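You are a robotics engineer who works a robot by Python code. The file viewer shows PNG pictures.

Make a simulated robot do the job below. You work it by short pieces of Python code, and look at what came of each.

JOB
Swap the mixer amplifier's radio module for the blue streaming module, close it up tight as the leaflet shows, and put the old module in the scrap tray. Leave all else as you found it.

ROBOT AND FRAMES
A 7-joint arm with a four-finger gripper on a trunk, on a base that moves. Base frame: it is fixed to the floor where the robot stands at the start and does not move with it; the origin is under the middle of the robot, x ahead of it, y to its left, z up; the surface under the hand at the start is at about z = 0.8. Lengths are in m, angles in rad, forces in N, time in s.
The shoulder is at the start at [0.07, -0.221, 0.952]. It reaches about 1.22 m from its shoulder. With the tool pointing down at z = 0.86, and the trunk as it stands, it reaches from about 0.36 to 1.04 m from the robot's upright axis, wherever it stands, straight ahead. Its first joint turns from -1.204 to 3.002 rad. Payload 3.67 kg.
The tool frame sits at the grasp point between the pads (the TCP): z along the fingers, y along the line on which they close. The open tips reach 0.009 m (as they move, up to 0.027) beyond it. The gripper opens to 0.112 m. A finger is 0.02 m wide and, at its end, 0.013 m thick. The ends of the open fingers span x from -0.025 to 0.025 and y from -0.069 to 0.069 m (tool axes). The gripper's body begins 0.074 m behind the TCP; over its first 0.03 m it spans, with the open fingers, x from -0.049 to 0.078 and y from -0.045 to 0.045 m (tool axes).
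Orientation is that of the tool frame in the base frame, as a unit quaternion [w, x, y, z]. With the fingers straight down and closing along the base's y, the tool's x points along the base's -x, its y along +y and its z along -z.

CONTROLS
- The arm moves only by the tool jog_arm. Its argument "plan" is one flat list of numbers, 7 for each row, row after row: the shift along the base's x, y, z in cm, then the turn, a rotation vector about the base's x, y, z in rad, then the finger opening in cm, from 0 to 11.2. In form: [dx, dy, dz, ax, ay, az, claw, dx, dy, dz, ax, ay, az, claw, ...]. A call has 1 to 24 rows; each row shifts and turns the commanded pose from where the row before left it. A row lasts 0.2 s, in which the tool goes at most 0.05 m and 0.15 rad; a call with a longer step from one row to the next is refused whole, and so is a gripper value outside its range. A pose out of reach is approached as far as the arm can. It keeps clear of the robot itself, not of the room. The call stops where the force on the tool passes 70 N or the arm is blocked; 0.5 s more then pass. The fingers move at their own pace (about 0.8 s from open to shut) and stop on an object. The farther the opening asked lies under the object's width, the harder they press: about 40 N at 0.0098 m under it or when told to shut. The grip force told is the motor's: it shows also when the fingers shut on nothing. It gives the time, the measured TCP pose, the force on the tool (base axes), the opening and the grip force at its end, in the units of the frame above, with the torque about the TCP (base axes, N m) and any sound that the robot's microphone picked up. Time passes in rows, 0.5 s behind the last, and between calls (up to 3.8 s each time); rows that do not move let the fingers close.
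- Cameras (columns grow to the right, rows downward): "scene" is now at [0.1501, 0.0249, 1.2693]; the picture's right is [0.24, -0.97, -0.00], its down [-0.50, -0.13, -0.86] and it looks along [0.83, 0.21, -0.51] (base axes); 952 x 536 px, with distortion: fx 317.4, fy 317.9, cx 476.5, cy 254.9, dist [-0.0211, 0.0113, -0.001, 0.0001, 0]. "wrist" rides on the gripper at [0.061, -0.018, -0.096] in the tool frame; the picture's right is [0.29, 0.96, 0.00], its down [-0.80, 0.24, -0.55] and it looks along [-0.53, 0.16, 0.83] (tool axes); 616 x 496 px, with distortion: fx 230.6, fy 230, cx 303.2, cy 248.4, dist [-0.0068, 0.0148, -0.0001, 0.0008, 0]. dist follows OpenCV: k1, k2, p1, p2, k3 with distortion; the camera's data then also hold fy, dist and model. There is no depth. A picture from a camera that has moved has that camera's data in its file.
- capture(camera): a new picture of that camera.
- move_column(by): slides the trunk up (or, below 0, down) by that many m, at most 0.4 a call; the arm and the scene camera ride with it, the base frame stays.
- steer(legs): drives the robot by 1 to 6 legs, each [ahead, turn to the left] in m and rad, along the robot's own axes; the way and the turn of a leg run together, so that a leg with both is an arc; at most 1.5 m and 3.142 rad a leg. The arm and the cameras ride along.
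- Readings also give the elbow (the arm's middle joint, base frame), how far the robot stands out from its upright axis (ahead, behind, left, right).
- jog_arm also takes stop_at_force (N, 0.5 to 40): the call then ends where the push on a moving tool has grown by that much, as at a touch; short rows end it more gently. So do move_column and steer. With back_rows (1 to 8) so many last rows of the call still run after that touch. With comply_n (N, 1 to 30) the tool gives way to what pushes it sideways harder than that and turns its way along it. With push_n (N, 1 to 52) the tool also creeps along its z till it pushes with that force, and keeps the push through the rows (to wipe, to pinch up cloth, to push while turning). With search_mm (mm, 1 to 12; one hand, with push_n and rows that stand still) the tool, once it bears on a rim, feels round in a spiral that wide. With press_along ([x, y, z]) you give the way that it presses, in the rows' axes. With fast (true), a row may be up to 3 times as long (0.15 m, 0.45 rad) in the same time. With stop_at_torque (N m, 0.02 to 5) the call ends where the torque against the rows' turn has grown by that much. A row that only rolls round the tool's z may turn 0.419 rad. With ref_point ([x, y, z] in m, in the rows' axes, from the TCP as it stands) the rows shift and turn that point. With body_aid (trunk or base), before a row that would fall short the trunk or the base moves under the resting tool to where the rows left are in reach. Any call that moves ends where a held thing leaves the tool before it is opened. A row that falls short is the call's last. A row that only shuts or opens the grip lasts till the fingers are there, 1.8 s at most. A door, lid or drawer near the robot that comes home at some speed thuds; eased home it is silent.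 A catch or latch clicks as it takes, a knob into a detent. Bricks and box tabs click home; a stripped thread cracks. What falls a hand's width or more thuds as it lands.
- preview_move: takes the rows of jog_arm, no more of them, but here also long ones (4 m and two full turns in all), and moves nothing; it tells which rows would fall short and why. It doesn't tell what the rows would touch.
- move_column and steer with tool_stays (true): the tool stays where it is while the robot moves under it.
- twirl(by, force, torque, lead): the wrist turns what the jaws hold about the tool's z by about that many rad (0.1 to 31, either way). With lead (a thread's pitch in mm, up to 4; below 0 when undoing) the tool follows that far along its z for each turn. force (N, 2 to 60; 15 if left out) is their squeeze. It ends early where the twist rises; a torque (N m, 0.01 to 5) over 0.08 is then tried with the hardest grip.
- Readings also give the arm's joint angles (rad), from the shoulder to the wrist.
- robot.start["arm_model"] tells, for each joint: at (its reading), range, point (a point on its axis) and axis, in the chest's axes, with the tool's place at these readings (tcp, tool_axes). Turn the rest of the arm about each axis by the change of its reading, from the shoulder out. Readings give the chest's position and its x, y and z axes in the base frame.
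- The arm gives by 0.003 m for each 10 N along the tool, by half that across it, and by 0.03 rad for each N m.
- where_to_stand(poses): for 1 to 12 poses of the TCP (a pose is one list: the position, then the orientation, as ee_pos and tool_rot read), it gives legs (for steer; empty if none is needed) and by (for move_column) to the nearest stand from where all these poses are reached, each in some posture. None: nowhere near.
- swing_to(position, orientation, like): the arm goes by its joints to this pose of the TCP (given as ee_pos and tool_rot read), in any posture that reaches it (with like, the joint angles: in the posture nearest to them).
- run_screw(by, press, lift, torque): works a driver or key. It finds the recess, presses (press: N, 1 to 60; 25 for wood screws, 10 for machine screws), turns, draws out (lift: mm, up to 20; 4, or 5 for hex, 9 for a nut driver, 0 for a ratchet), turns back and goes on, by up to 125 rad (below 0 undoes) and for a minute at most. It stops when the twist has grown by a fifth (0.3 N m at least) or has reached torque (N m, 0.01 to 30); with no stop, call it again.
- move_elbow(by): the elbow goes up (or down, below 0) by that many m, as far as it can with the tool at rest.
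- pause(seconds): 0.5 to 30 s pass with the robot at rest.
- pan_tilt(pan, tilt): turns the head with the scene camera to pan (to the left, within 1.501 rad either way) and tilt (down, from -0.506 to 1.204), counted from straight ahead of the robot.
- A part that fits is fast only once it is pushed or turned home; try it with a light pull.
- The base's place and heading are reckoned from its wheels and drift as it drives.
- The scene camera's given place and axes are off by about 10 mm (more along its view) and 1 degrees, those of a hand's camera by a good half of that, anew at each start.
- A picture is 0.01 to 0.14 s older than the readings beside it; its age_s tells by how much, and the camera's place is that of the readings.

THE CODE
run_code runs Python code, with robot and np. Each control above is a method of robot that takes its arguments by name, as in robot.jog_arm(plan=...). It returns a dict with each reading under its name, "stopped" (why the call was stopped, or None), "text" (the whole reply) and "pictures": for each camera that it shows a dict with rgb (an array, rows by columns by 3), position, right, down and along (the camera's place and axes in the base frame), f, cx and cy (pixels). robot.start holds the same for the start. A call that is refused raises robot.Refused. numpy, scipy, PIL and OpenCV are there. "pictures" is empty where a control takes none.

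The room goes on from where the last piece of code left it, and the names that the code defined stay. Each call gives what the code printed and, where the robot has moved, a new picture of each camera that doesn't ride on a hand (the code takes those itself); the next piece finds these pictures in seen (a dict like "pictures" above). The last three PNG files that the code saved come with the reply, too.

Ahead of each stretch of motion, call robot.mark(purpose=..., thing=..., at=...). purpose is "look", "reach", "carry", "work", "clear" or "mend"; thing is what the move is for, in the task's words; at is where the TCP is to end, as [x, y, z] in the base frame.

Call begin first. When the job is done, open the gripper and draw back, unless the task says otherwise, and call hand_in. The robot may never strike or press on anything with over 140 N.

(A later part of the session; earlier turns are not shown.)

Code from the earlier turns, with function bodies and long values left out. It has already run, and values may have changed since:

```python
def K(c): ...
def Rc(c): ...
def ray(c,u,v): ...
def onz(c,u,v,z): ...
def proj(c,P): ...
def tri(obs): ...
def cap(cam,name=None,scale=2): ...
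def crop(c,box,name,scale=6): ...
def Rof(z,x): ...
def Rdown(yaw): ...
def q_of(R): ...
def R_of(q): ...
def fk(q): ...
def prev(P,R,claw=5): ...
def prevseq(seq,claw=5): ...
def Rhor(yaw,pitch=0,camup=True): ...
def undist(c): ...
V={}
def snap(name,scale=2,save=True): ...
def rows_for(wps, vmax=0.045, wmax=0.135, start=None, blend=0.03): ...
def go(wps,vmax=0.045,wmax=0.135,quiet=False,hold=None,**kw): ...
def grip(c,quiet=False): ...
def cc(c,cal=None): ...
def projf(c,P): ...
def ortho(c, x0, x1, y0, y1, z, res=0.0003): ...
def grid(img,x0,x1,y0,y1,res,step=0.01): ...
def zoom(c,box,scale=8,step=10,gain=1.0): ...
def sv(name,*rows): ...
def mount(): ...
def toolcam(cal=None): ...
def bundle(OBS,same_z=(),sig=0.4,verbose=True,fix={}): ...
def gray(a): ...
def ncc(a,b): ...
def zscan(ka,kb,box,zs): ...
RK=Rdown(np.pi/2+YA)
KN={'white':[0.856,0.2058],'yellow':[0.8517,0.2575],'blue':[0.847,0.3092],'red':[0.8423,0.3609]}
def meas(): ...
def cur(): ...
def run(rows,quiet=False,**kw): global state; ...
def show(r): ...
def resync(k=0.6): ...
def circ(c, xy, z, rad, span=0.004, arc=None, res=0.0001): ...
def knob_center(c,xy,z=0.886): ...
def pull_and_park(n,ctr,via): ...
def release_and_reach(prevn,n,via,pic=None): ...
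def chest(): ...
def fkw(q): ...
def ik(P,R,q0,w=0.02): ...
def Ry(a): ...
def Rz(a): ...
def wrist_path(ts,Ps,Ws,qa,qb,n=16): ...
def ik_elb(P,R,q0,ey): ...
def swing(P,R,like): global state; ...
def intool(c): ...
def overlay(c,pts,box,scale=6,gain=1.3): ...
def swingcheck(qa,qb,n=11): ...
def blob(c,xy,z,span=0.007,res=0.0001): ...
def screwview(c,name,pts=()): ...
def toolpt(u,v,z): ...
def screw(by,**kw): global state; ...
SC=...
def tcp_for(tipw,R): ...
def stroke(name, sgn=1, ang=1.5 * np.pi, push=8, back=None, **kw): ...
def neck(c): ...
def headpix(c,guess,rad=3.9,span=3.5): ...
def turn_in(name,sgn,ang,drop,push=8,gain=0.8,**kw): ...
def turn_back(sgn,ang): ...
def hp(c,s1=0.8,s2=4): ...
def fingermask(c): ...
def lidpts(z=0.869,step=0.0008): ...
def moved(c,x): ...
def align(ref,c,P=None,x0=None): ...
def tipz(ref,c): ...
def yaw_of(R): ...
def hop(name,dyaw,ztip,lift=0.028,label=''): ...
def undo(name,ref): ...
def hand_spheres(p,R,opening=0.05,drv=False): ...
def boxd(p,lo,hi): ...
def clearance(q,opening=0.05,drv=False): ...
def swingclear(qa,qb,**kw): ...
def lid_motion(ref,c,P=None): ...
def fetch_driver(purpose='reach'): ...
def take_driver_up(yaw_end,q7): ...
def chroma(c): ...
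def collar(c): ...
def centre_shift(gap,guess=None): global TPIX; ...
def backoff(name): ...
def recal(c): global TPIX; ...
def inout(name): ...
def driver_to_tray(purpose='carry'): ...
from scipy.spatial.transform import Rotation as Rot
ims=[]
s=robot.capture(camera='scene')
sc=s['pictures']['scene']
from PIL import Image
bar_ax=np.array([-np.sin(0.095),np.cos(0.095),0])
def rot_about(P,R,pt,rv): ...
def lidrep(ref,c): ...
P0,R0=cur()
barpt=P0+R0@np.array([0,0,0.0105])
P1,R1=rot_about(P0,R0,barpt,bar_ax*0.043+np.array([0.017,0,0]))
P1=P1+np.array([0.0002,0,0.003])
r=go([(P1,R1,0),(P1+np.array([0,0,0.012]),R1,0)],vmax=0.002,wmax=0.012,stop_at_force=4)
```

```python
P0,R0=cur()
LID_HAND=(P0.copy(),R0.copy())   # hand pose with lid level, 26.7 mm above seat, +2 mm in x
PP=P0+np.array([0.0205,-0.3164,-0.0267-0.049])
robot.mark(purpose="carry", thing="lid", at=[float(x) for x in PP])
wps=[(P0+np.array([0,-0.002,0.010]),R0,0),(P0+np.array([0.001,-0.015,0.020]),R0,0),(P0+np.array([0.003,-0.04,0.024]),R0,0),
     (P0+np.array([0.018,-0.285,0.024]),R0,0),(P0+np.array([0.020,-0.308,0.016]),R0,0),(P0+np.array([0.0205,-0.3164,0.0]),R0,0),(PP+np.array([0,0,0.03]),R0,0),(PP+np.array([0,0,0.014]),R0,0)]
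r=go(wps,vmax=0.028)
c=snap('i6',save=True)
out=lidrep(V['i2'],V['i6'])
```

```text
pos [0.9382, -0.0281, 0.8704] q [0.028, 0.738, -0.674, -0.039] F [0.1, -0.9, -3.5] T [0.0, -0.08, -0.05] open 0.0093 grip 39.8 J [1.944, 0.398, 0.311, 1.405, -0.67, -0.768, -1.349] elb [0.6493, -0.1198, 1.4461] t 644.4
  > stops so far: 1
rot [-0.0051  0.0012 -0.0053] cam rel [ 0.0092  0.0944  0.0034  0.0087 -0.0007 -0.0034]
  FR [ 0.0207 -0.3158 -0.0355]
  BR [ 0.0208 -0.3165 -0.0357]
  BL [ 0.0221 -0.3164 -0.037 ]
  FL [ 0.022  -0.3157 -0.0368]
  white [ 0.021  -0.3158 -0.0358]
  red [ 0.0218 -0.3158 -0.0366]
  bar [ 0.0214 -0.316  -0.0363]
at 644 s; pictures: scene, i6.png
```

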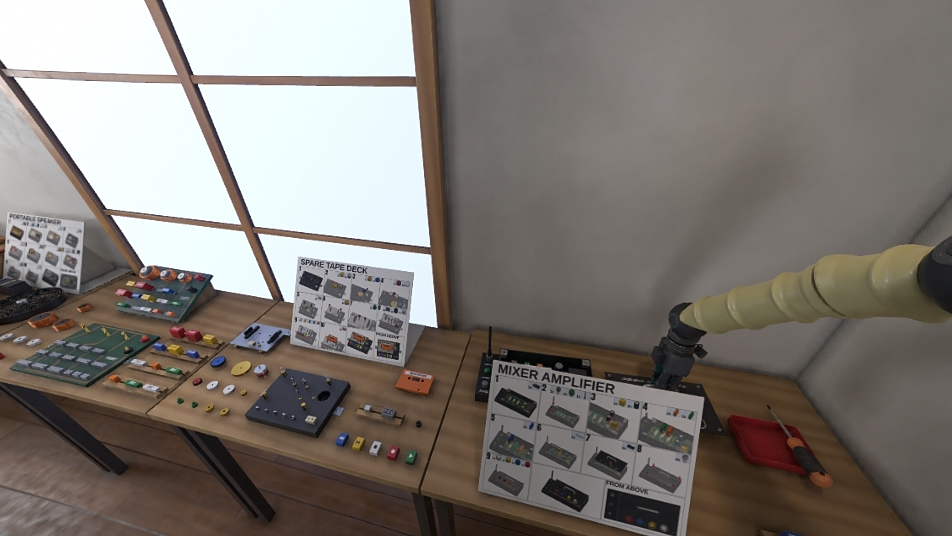

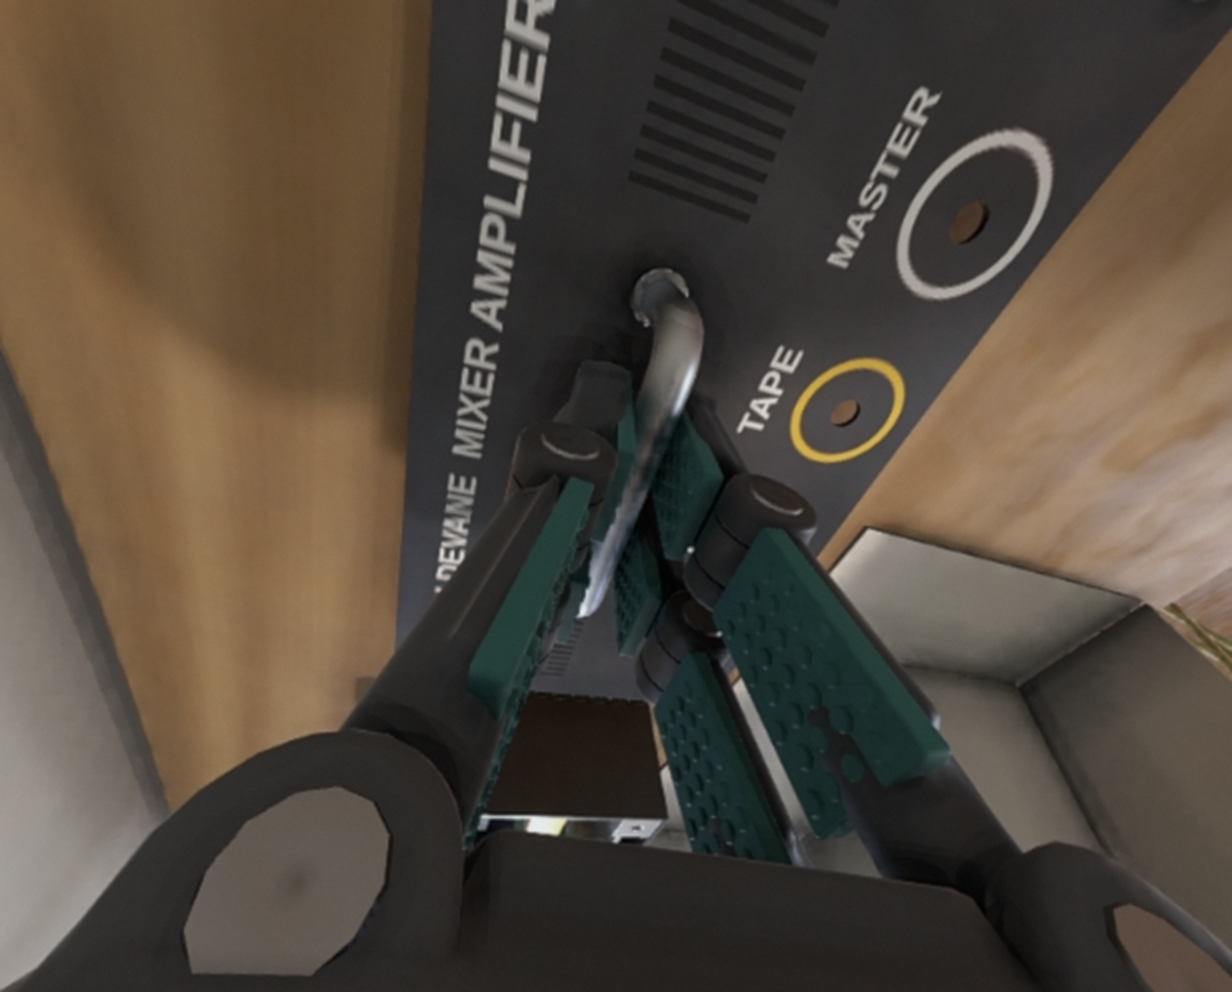

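```python
r=go([(PP+np.array([0,0,-0.004]),R0,0)],vmax=0.002,stop_at_force=3.5)
r=robot.pause(seconds=0.5); print(r['text'][:200])
c=snap('i7',save=False)
out=lidrep(V['i2'],V['i7'])
```

```text
pos [0.9389, -0.0283, 0.8596] q [0.028, 0.738, -0.674, -0.039] F [-0.1, -0.2, -3.2] T [0.03, -0.04, -0.02] open 0.0093 grip 39.9 J [1.927, 0.396, 0.312, 1.395, -0.668, -0.761, -1.351] elb [0.6512, -0.1194, 1.4371] t 646.8
  > stops so far: 1
  > stopped in row 10: the force on the tool changed by as much as was asked; the commanded pose now lies on the row's line, as far along as the tool got
clock: 647.4
ee_pos: [0.939, -0.0283, 0.8596]
tool_rot: [0.028, 0.738, -0.674, -0.039]
wrist_force: [0.4, -0.1, -3.0]
mean force: [0.53, -0.03, -3.16]
torque: [0.04, -0.1, 0.01]
opening: 0.0093
grasp_
rot [-0.0046 -0.001  -0.0051] cam rel [ 0.0088  0.0956  0.0033  0.0088 -0.0007 -0.0034]
  FR [ 0.0222 -0.3161 -0.0467]
  BR [ 0.0222 -0.3167 -0.0466]
  BL [ 0.0235 -0.3166 -0.0478]
  FL [ 0.0234 -0.316  -0.0478]
  white [ 0.0224 -0.3161 -0.0469]
  red [ 0.0232 -0.3161 -0.0476]
  bar [ 0.0228 -0.3163 -0.0472]
at 647 s; pictures: scene
```

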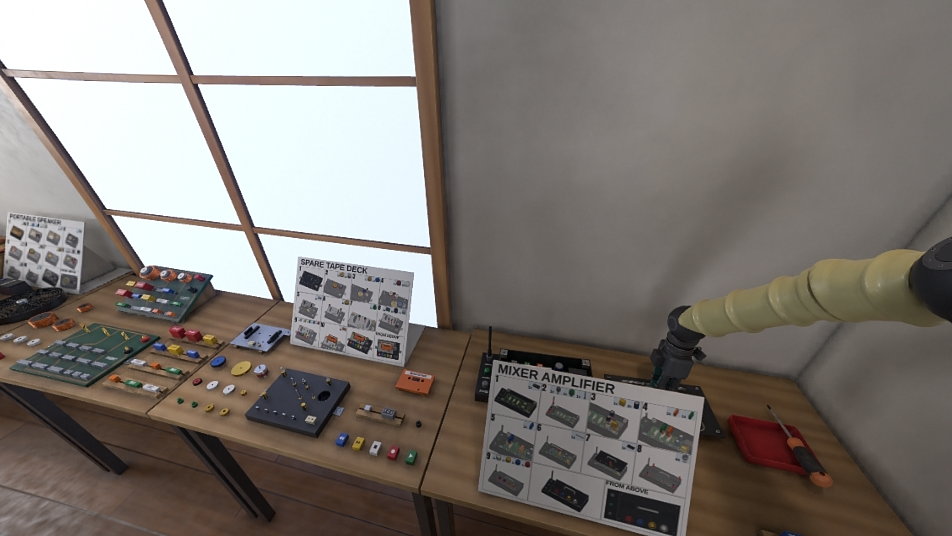

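```python
P0,R0=cur()
r=go([(P0+np.array([0,0,-0.0015]),R0,0)],vmax=0.001)
LID_PARK_CMD=cur()
c=snap('i8',save=False)
robot.mark(purpose="clear", thing="lid", at=[float(x) for x in P0+np.array([0,0,0.08])])
r=run([[0]*6+[1.2],[0]*6+[2.2],[0]*6+[3.0]])
c=snap('i9',save=True)
out=lidrep(V['i2'],V['i9'])
```

```text
pos [0.9371, -0.0286, 0.8605] q [0.027, 0.738, -0.673, -0.04] F [-1.1, 0.6, 0.4] T [0.4, 0.01, 0.13] open 0.0093 grip 40.1 J [1.925, 0.398, 0.314, 1.395, -0.667, -0.761, -1.354] elb [0.6512, -0.1205, 1.4376] t 647.9
  > stops so far: 1
pos [0.9367, -0.029, 0.8604] q [0.027, 0.739, -0.672, -0.041] F [0.5, -0.1, -0.4] T [-0.01, 0.03, 0.0] open 0.0304 grip 0.1 J [1.925, 0.4, 0.314, 1.396, -0.667, -0.759, -1.358] elb [0.6482, -0.1182, 1.4392] t 649.5
  > mean force: [-0.15, 0.29, -0.31]
  > stops so far: 1
rot [-0.0015 -0.0003 -0.0048] cam rel [ 0.0114  0.096   0.004   0.0082 -0.0009 -0.0038]
  FR [ 0.0215 -0.3157 -0.0466]
  BR [ 0.0215 -0.3163 -0.0466]
  BL [ 0.0227 -0.3162 -0.0469]
  FL [ 0.0226 -0.3156 -0.0469]
  white [ 0.0217 -0.3158 -0.0466]
  red [ 0.0224 -0.3157 -0.0469]
  bar [ 0.0221 -0.316  -0.0467]
at 650 s; pictures: scene, i9.png
```

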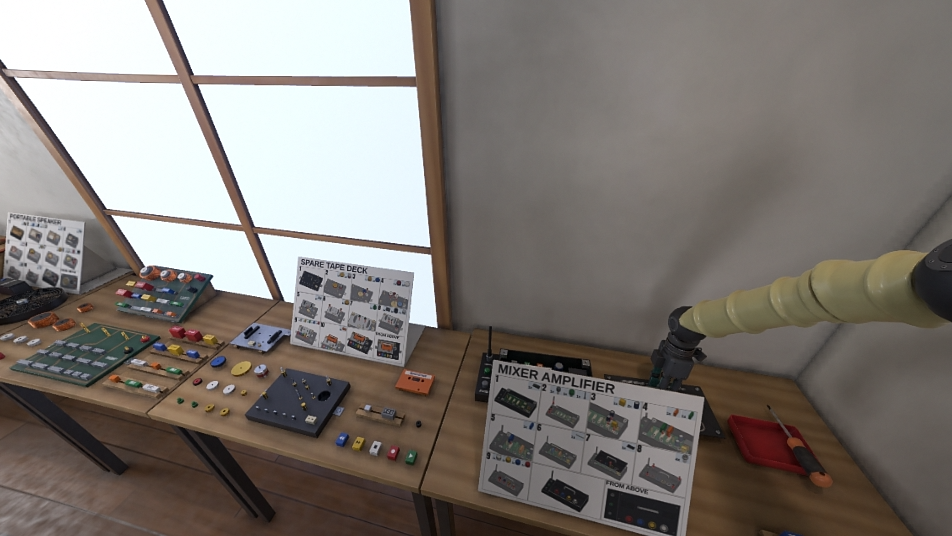

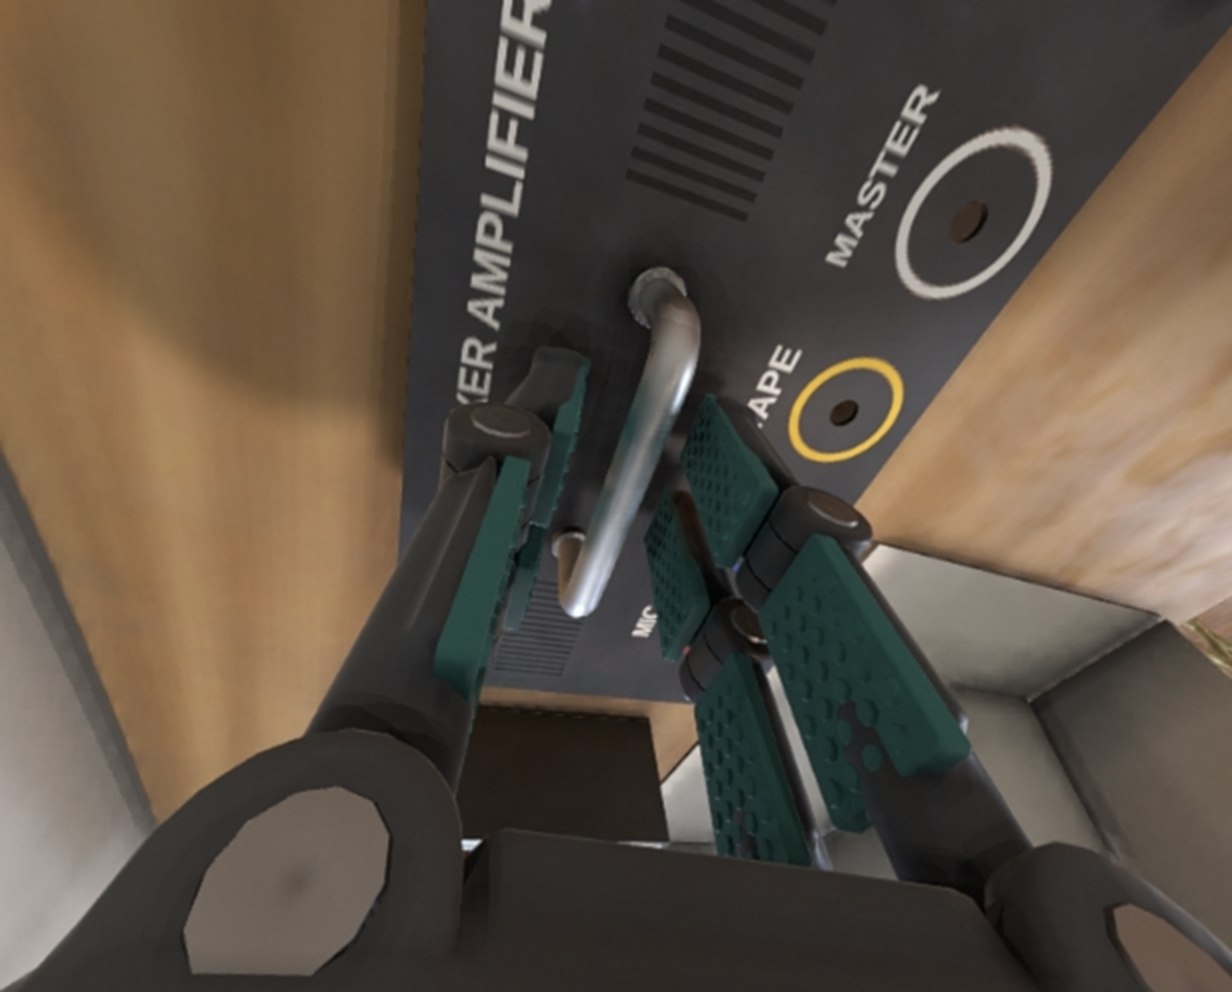

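```python
P0,R0=cur()
robot.mark(purpose="reach", thing="hold-down bar over the radio module", at=[0.915,0.27,0.96])
r=go([(P0+np.array([0.003,0,0.045]),R0,3.0),([0.93,0.03,0.965],RK,4.0),([0.915,0.17,0.985],RK,5.0)])
c=snap('j1',save=True)
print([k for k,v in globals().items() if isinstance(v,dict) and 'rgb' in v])
import os; print(sorted(os.listdir('.'))[:200])
```

```text
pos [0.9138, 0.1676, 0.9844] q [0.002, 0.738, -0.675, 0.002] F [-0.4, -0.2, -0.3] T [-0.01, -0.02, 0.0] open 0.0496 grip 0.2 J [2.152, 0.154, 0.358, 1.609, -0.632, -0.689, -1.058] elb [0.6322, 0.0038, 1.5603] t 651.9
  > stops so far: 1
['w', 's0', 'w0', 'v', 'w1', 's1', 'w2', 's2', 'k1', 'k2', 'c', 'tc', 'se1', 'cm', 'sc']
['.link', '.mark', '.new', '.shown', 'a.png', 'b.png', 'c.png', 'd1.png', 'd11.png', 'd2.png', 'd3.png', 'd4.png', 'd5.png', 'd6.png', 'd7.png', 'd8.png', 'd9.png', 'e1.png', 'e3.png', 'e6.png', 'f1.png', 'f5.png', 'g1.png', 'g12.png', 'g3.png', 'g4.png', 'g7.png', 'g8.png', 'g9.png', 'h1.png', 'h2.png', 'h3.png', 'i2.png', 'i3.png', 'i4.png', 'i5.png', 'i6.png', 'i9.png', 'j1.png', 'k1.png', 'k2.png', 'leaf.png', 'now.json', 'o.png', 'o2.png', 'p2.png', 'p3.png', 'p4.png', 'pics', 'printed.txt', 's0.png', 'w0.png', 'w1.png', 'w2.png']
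at 652 s; pictures: scene, j1.png
```

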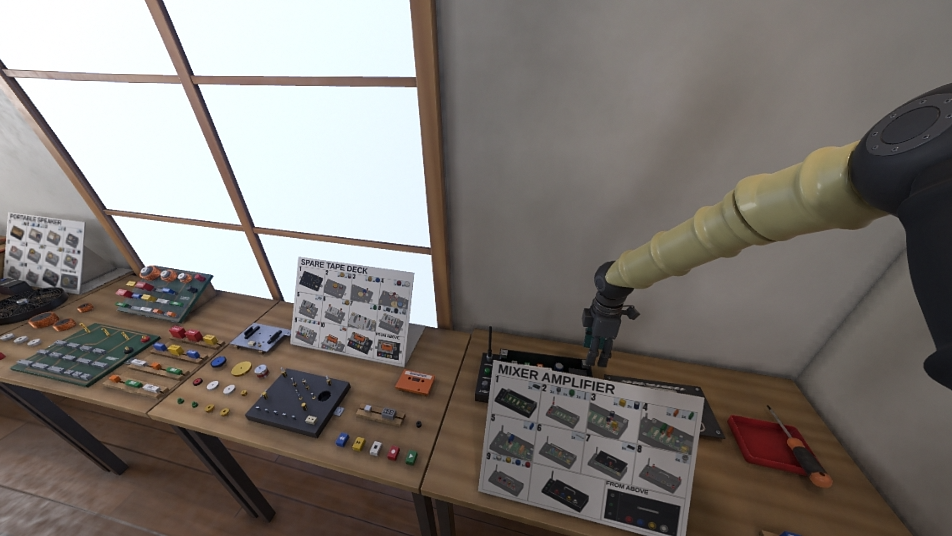

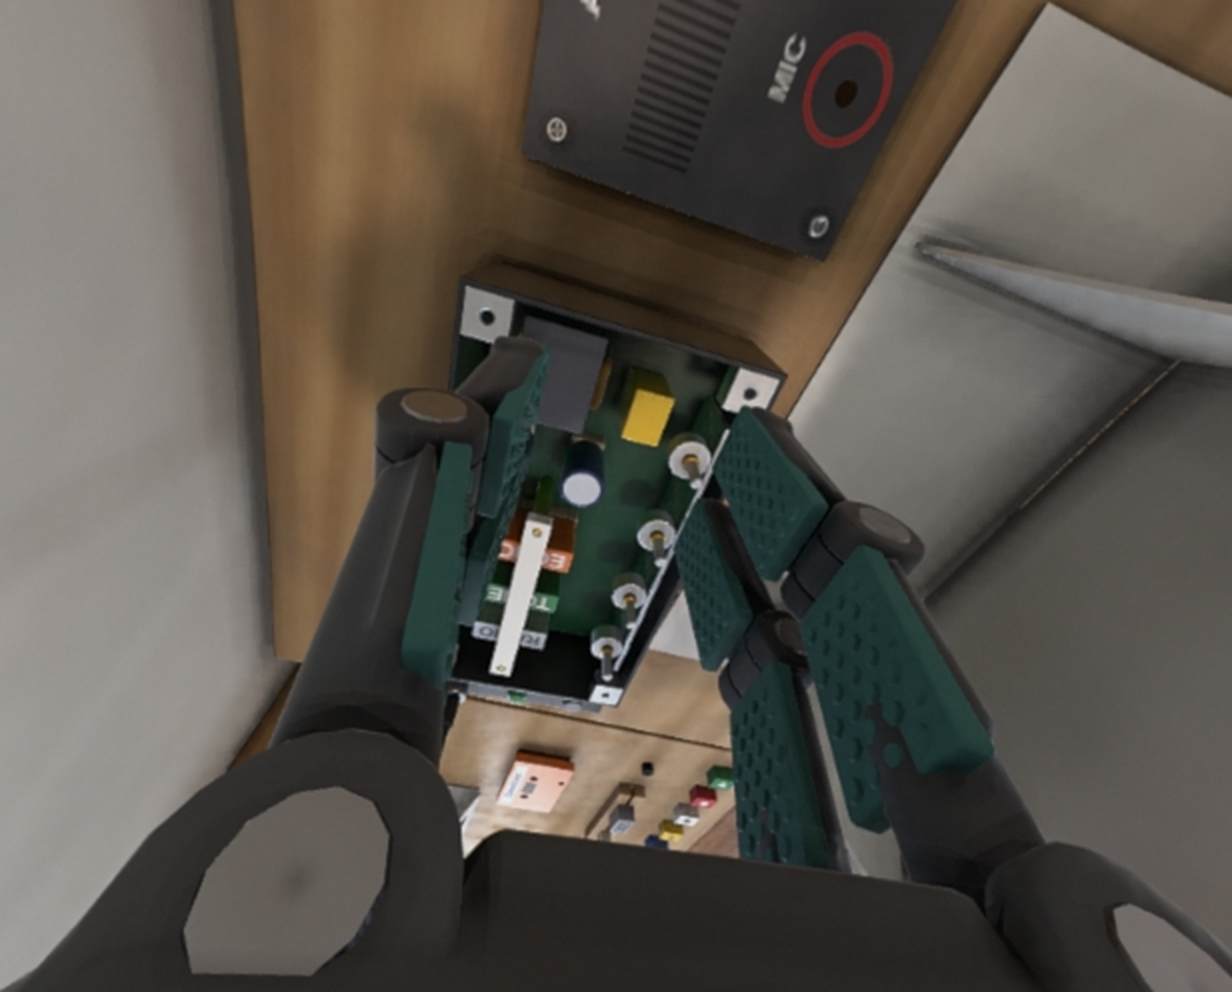

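```python
im=Image.open('leaf.png'); print(im.size); im.save('o.png')
sv('o2.png',[zoom(V['j1'],(215,225,345,365),scale=9,step=10,gain=1.2)])
```

```text
(1440, 1140)
at 652 s; pictures: o.png, o2.png
```

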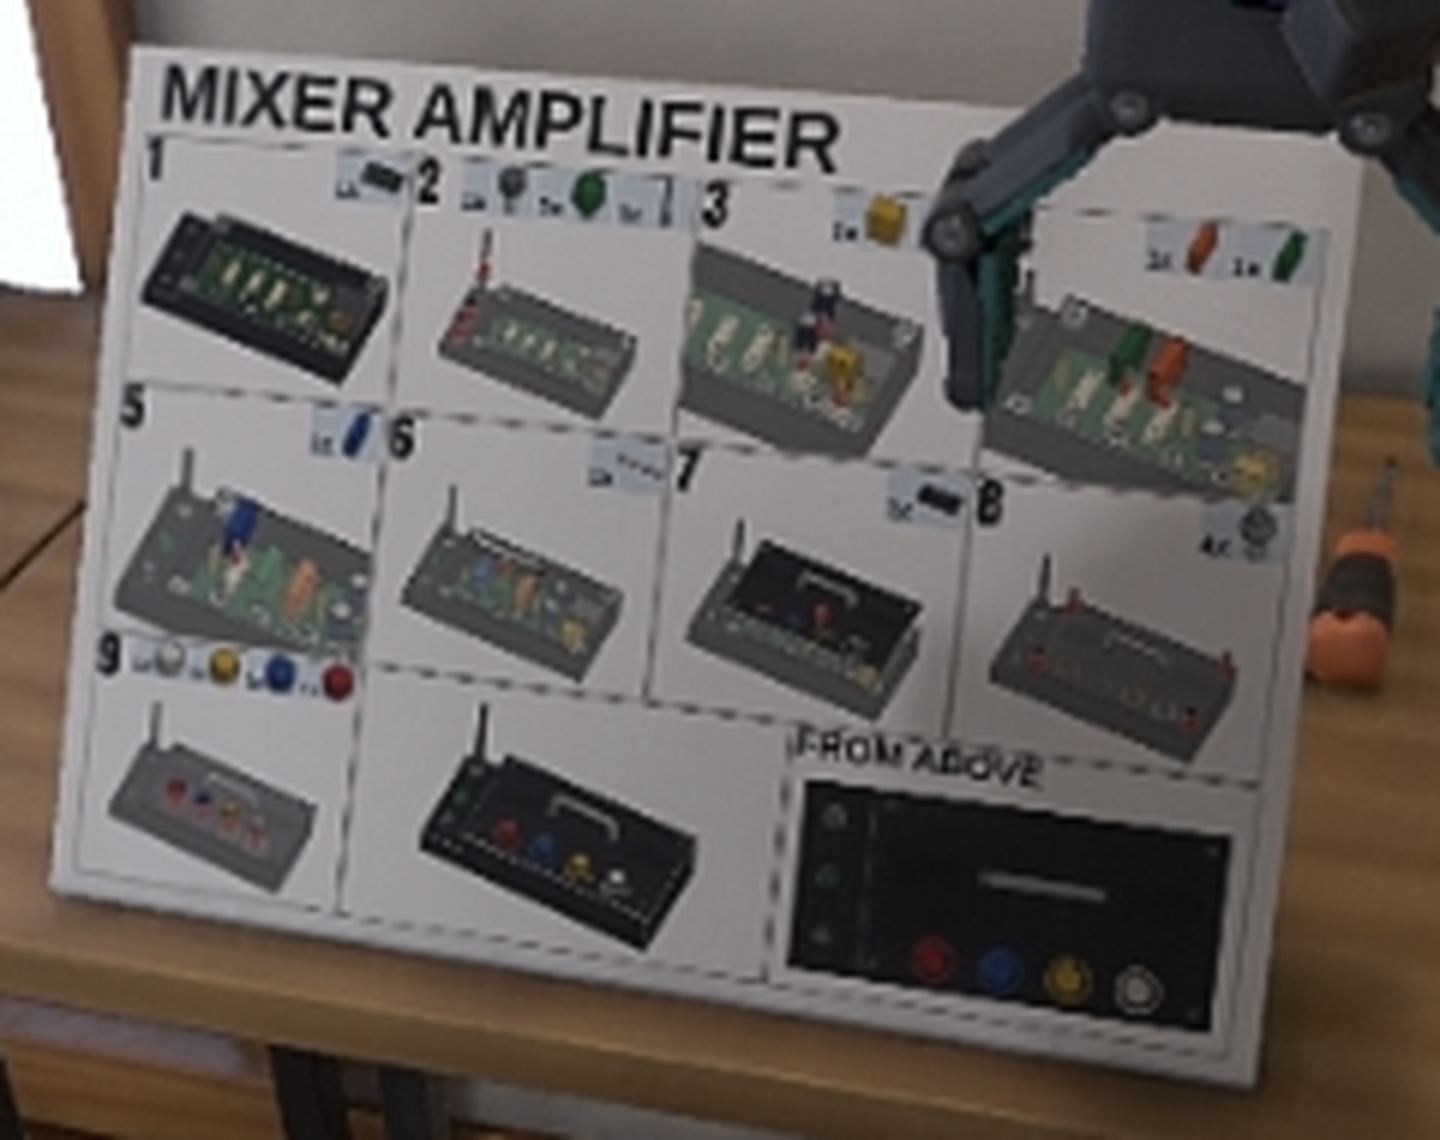

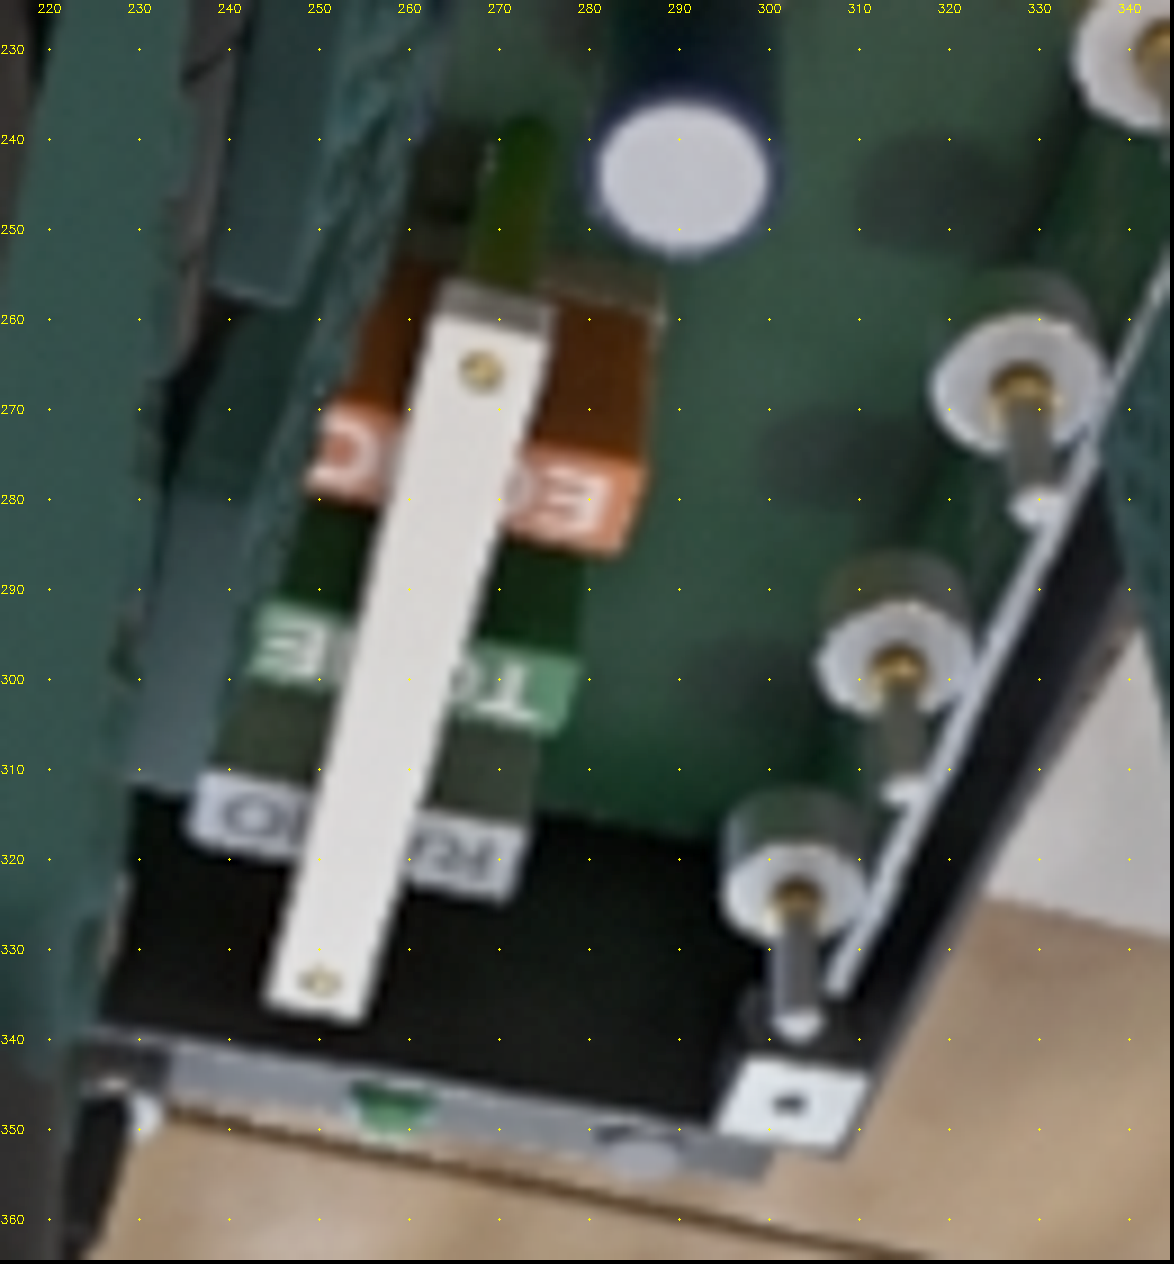

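```python
c=cc(V['j1'])
for z in (0.855,0.862):
    print(z,[np.round(onz(c,u,v,z),4) for u,v in [(268,265.7),(250,333.5)]])
r=go([([0.917,0.30,0.945],RK,4.4)])
c=snap('j2',save=True)
```

```text
0.855 [array([0.9191, 0.282 , 0.855 ]), array([0.9072, 0.4123, 0.855 ])]
0.862 [array([0.9199, 0.2765, 0.862 ]), array([0.9084, 0.4026, 0.862 ])]
pos [0.9164, 0.2995, 0.9429] q [0.002, 0.738, -0.675, 0.0] F [-0.1, 0.1, 1.0] T [0.03, 0.02, 0.02] open 0.0446 grip 0.0 J [2.059, -0.033, 0.417, 1.492, -0.578, -0.691, -0.949] elb [0.6551, 0.1034, 1.5195] t 653.4
  > stops so far: 1
at 653 s; pictures: scene, j2.png
```

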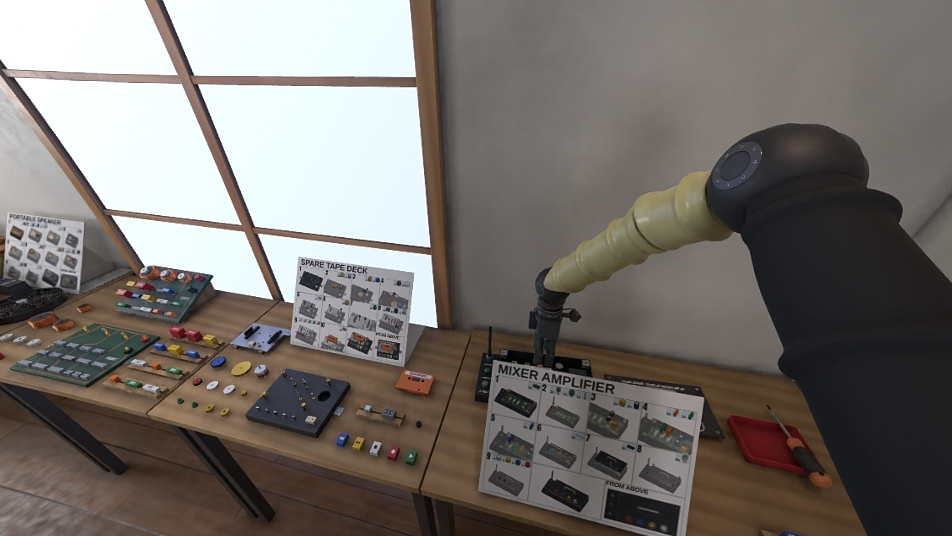

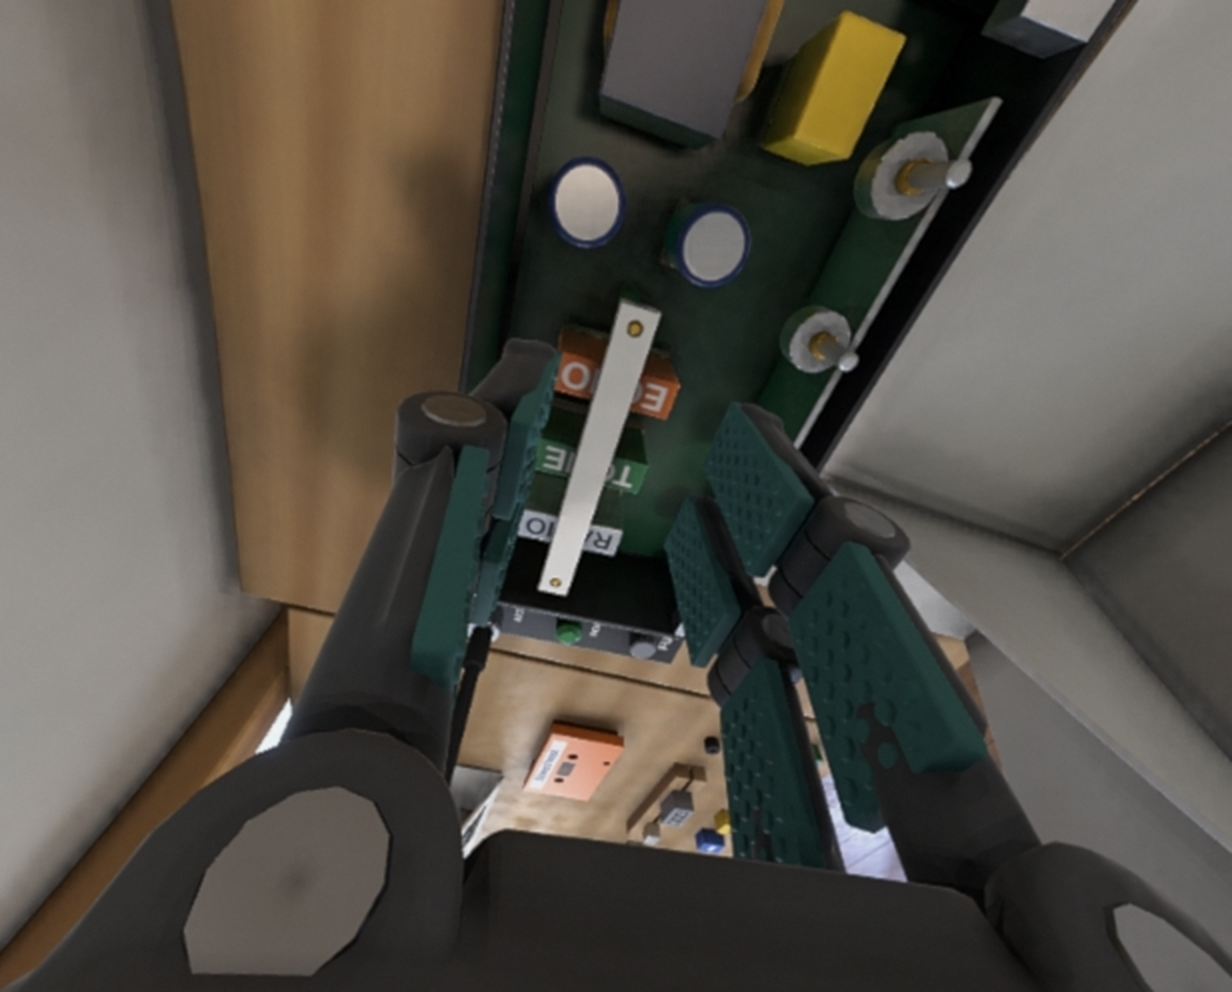

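```python
sv('o.png',[zoom(V['j2'],(250,140,350,230),scale=12,step=10,gain=1.2)])
sv('o2.png',[zoom(V['j2'],(240,220,340,310),scale=12,step=10,gain=1.2)])
```

```text
at 653 s; pictures: o.png, o2.png
```

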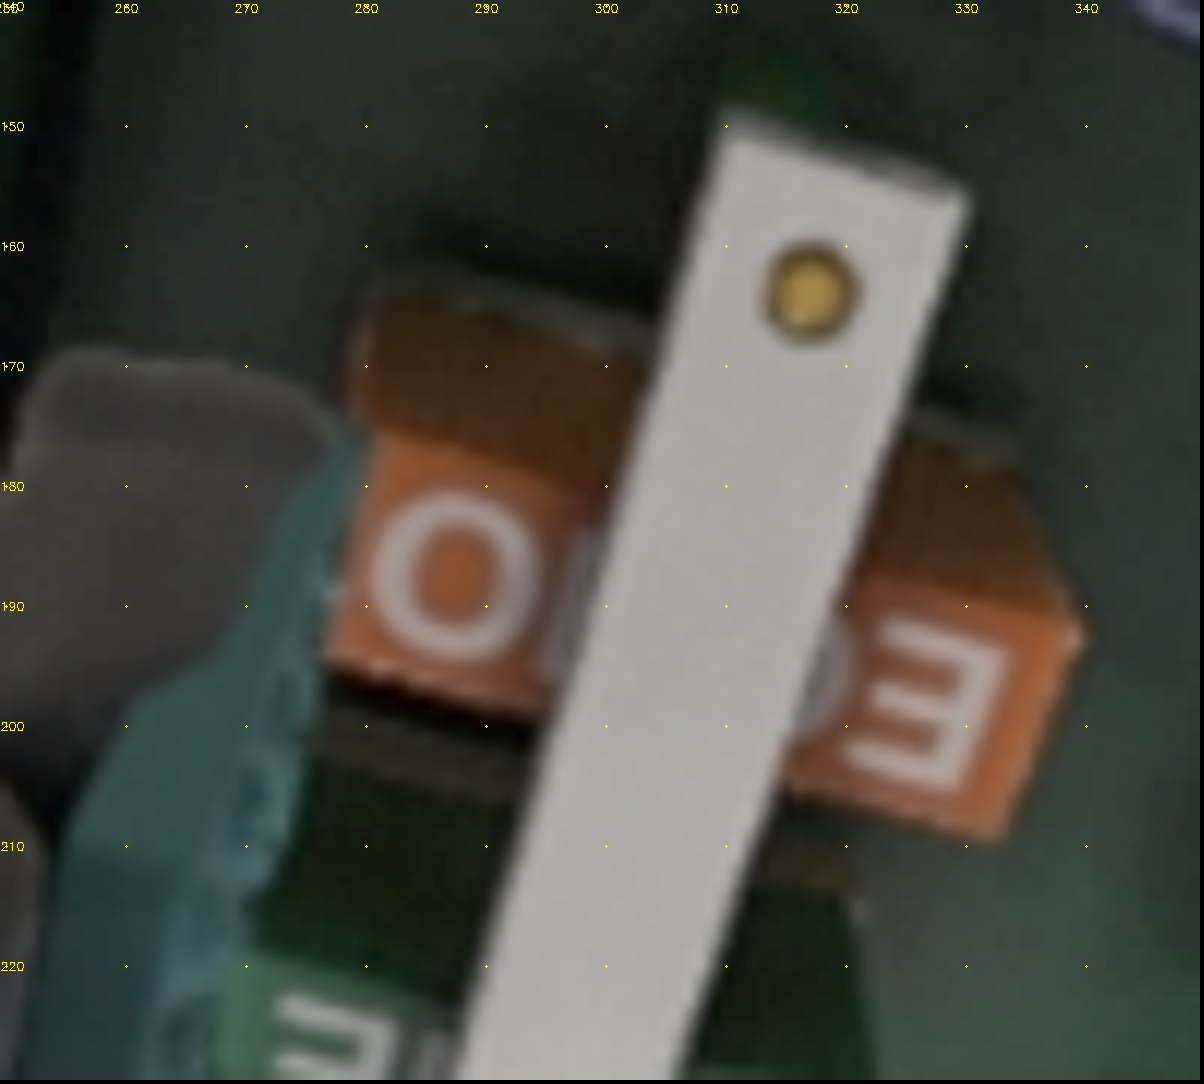

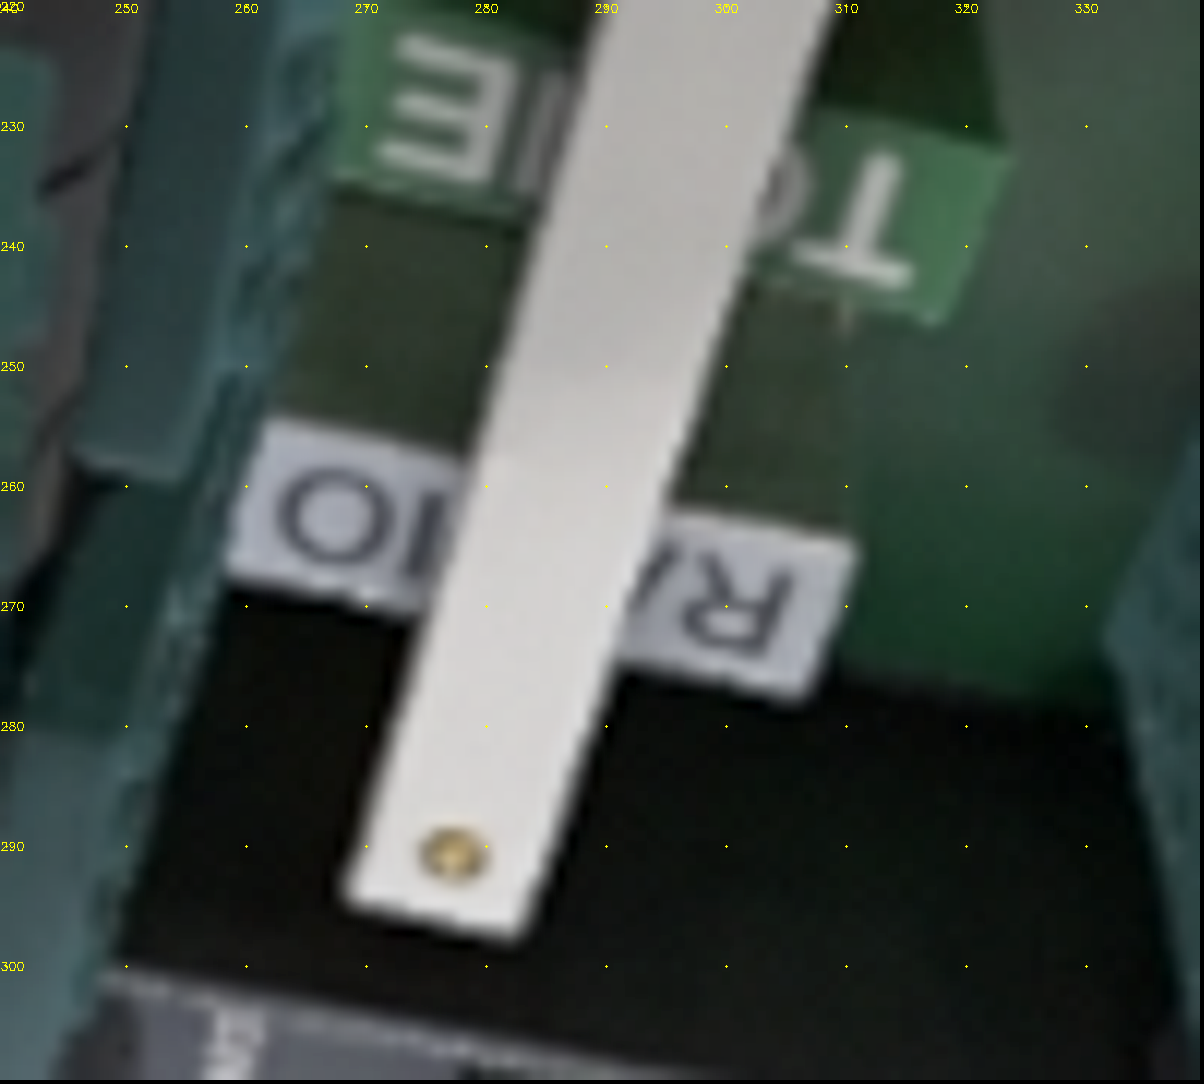

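```python
c1,c2=cc(V['j1']),cc(V['j2'])
pts={'pinR':((268,265.7),(317,164)),'pinL':((250,333.6),(277.3,290.8)),
'bar_Rback':((262.6,259.8),(309.5,151)),'bar_Rfront':((275.5,262),(330.5,156.7)),'bar_Lback':((243.8,336.3),(267.7,294.6)),'bar_Lfront':((254.8,338.3),(283,298)),
'echo_fr':((286.3,276),(340,192)),'echo_fl':((283.5,286.2),(332.6,209.6)),'echo_bl':((248.3,278.8),(276.5,194.3)),
'tone_fr':((279,297.8),(324,232.4)),'tone_fl':((276.5,306.5),(318,246.7)),
'radio_fr':((273.2,316.3),(311,264.8)),'radio_fl':((271,324.8),(306.6,278.3)),'radio_bl':((235.4,318),(258,267.8)),'radio_br':((237.5,310.3),(261.8,254.3)),
'cap':((290.2,244),(356.5,122.5)),'white':((349.5,241),(479,87)),'yellow':((330,281),(424,181.5))}
T3={}
for n,(a,b) in pts.items():
    t=tri([(c1,*a),(c2,*b)]); T3[n]=t; print(n,t)
print('bar underside j1', [np.round(onz(c1,263.7,255.8,z),4) for z in (0.852,0.854,0.856,0.858)])
```

```text
pinR (array([0.9189, 0.2772, 0.8614]), [[0.7, 0.3], [-1.1, -0.6]])
pinL (array([0.9079, 0.3992, 0.865 ]), [[0.6, 0.4], [-0.8, -0.6]])
bar_Rback (array([0.927 , 0.2712, 0.8616]), [[0.7, 0.3], [-1.1, -0.5]])
bar_Rfront (array([0.9124, 0.2693, 0.8612]), [[0.8, 0.4], [-1.4, -0.8]])
bar_Lback (array([0.9149, 0.4065, 0.8661]), [[0.4, 0.2], [-0.6, -0.4]])
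bar_Lfront (array([0.8994, 0.4058, 0.8657]), [[0.3, 0.2], [-0.5, -0.3]])
echo_fr (array([0.8922, 0.2919, 0.8519]), [[0.7, 0.5], [-1.1, -0.7]])
echo_fl (array([0.891 , 0.3071, 0.8539]), [[0.3, 0.2], [-0.4, -0.3]])
echo_bl (array([0.9364, 0.3119, 0.853 ]), [[-0.7, -0.2], [1.1, 0.4]])
tone_fr (array([0.8892, 0.3292, 0.8534]), [[0.6, 0.5], [-1.0, -0.7]])
tone_fl (array([0.8881, 0.3439, 0.8551]), [[0.3, 0.2], [-0.5, -0.4]])
radio_fr (array([0.8857, 0.3661, 0.8535]), [[0.4, 0.3], [-0.6, -0.5]])
radio_fl (array([0.884 , 0.3813, 0.8561]), [[0.3, 0.3], [-0.5, -0.4]])
radio_bl (array([0.9329, 0.3868, 0.8551]), [[1.2, 0.5], [-1.7, -0.7]])
radio_br (array([0.9338, 0.3704, 0.855 ]), [[1.1, 0.4], [-1.6, -0.7]])
cap (array([0.9042, 0.2443, 0.8551]), [[0.7, 0.4], [-1.1, -0.7]])
white (array([0.8559, 0.206 , 0.8778]), [[0.3, 0.2], [-0.6, -0.4]])
yellow (array([0.8525, 0.258 , 0.8805]), [[0.5, 0.4], [-0.8, -0.7]])
bar underside j1 [array([0.9276, 0.2723, 0.852 ]), array([0.9277, 0.2709, 0.854 ]), array([0.9278, 0.2694, 0.856 ]), array([0.928, 0.268, 0.858])]
at 653 s; pictures: none, as the robot has not moved
```

```python
robot.mark(purpose="reach", thing="hold-down bar", at=[0.9134,0.338,0.884])
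r=go([([0.9138,0.334,0.92],RK,3.4),([0.9134,0.338,0.903],RK,3.0)],vmax=0.025)
c=snap('j3',save=True)
sv('o.png',[zoom(V['j3'],(250,30,400,160),scale=8,step=10,gain=1.2)])
sv('o2.png',[zoom(V['j3'],(250,170,370,320),scale=8,step=10,gain=1.2)])
```

```text
pos [0.914, 0.3384, 0.9014] q [0.002, 0.738, -0.675, 0.001] F [-1.0, -0.5, 0.2] T [-0.03, -0.02, 0.02] open 0.0303 grip 0.1 J [1.991, -0.099, 0.415, 1.436, -0.571, -0.665, -0.915] elb [0.6651, 0.1339, 1.4852] t 655.1
  > stops so far: 1
at 655 s; pictures: scene, j3.png, o.png, o2.png
```

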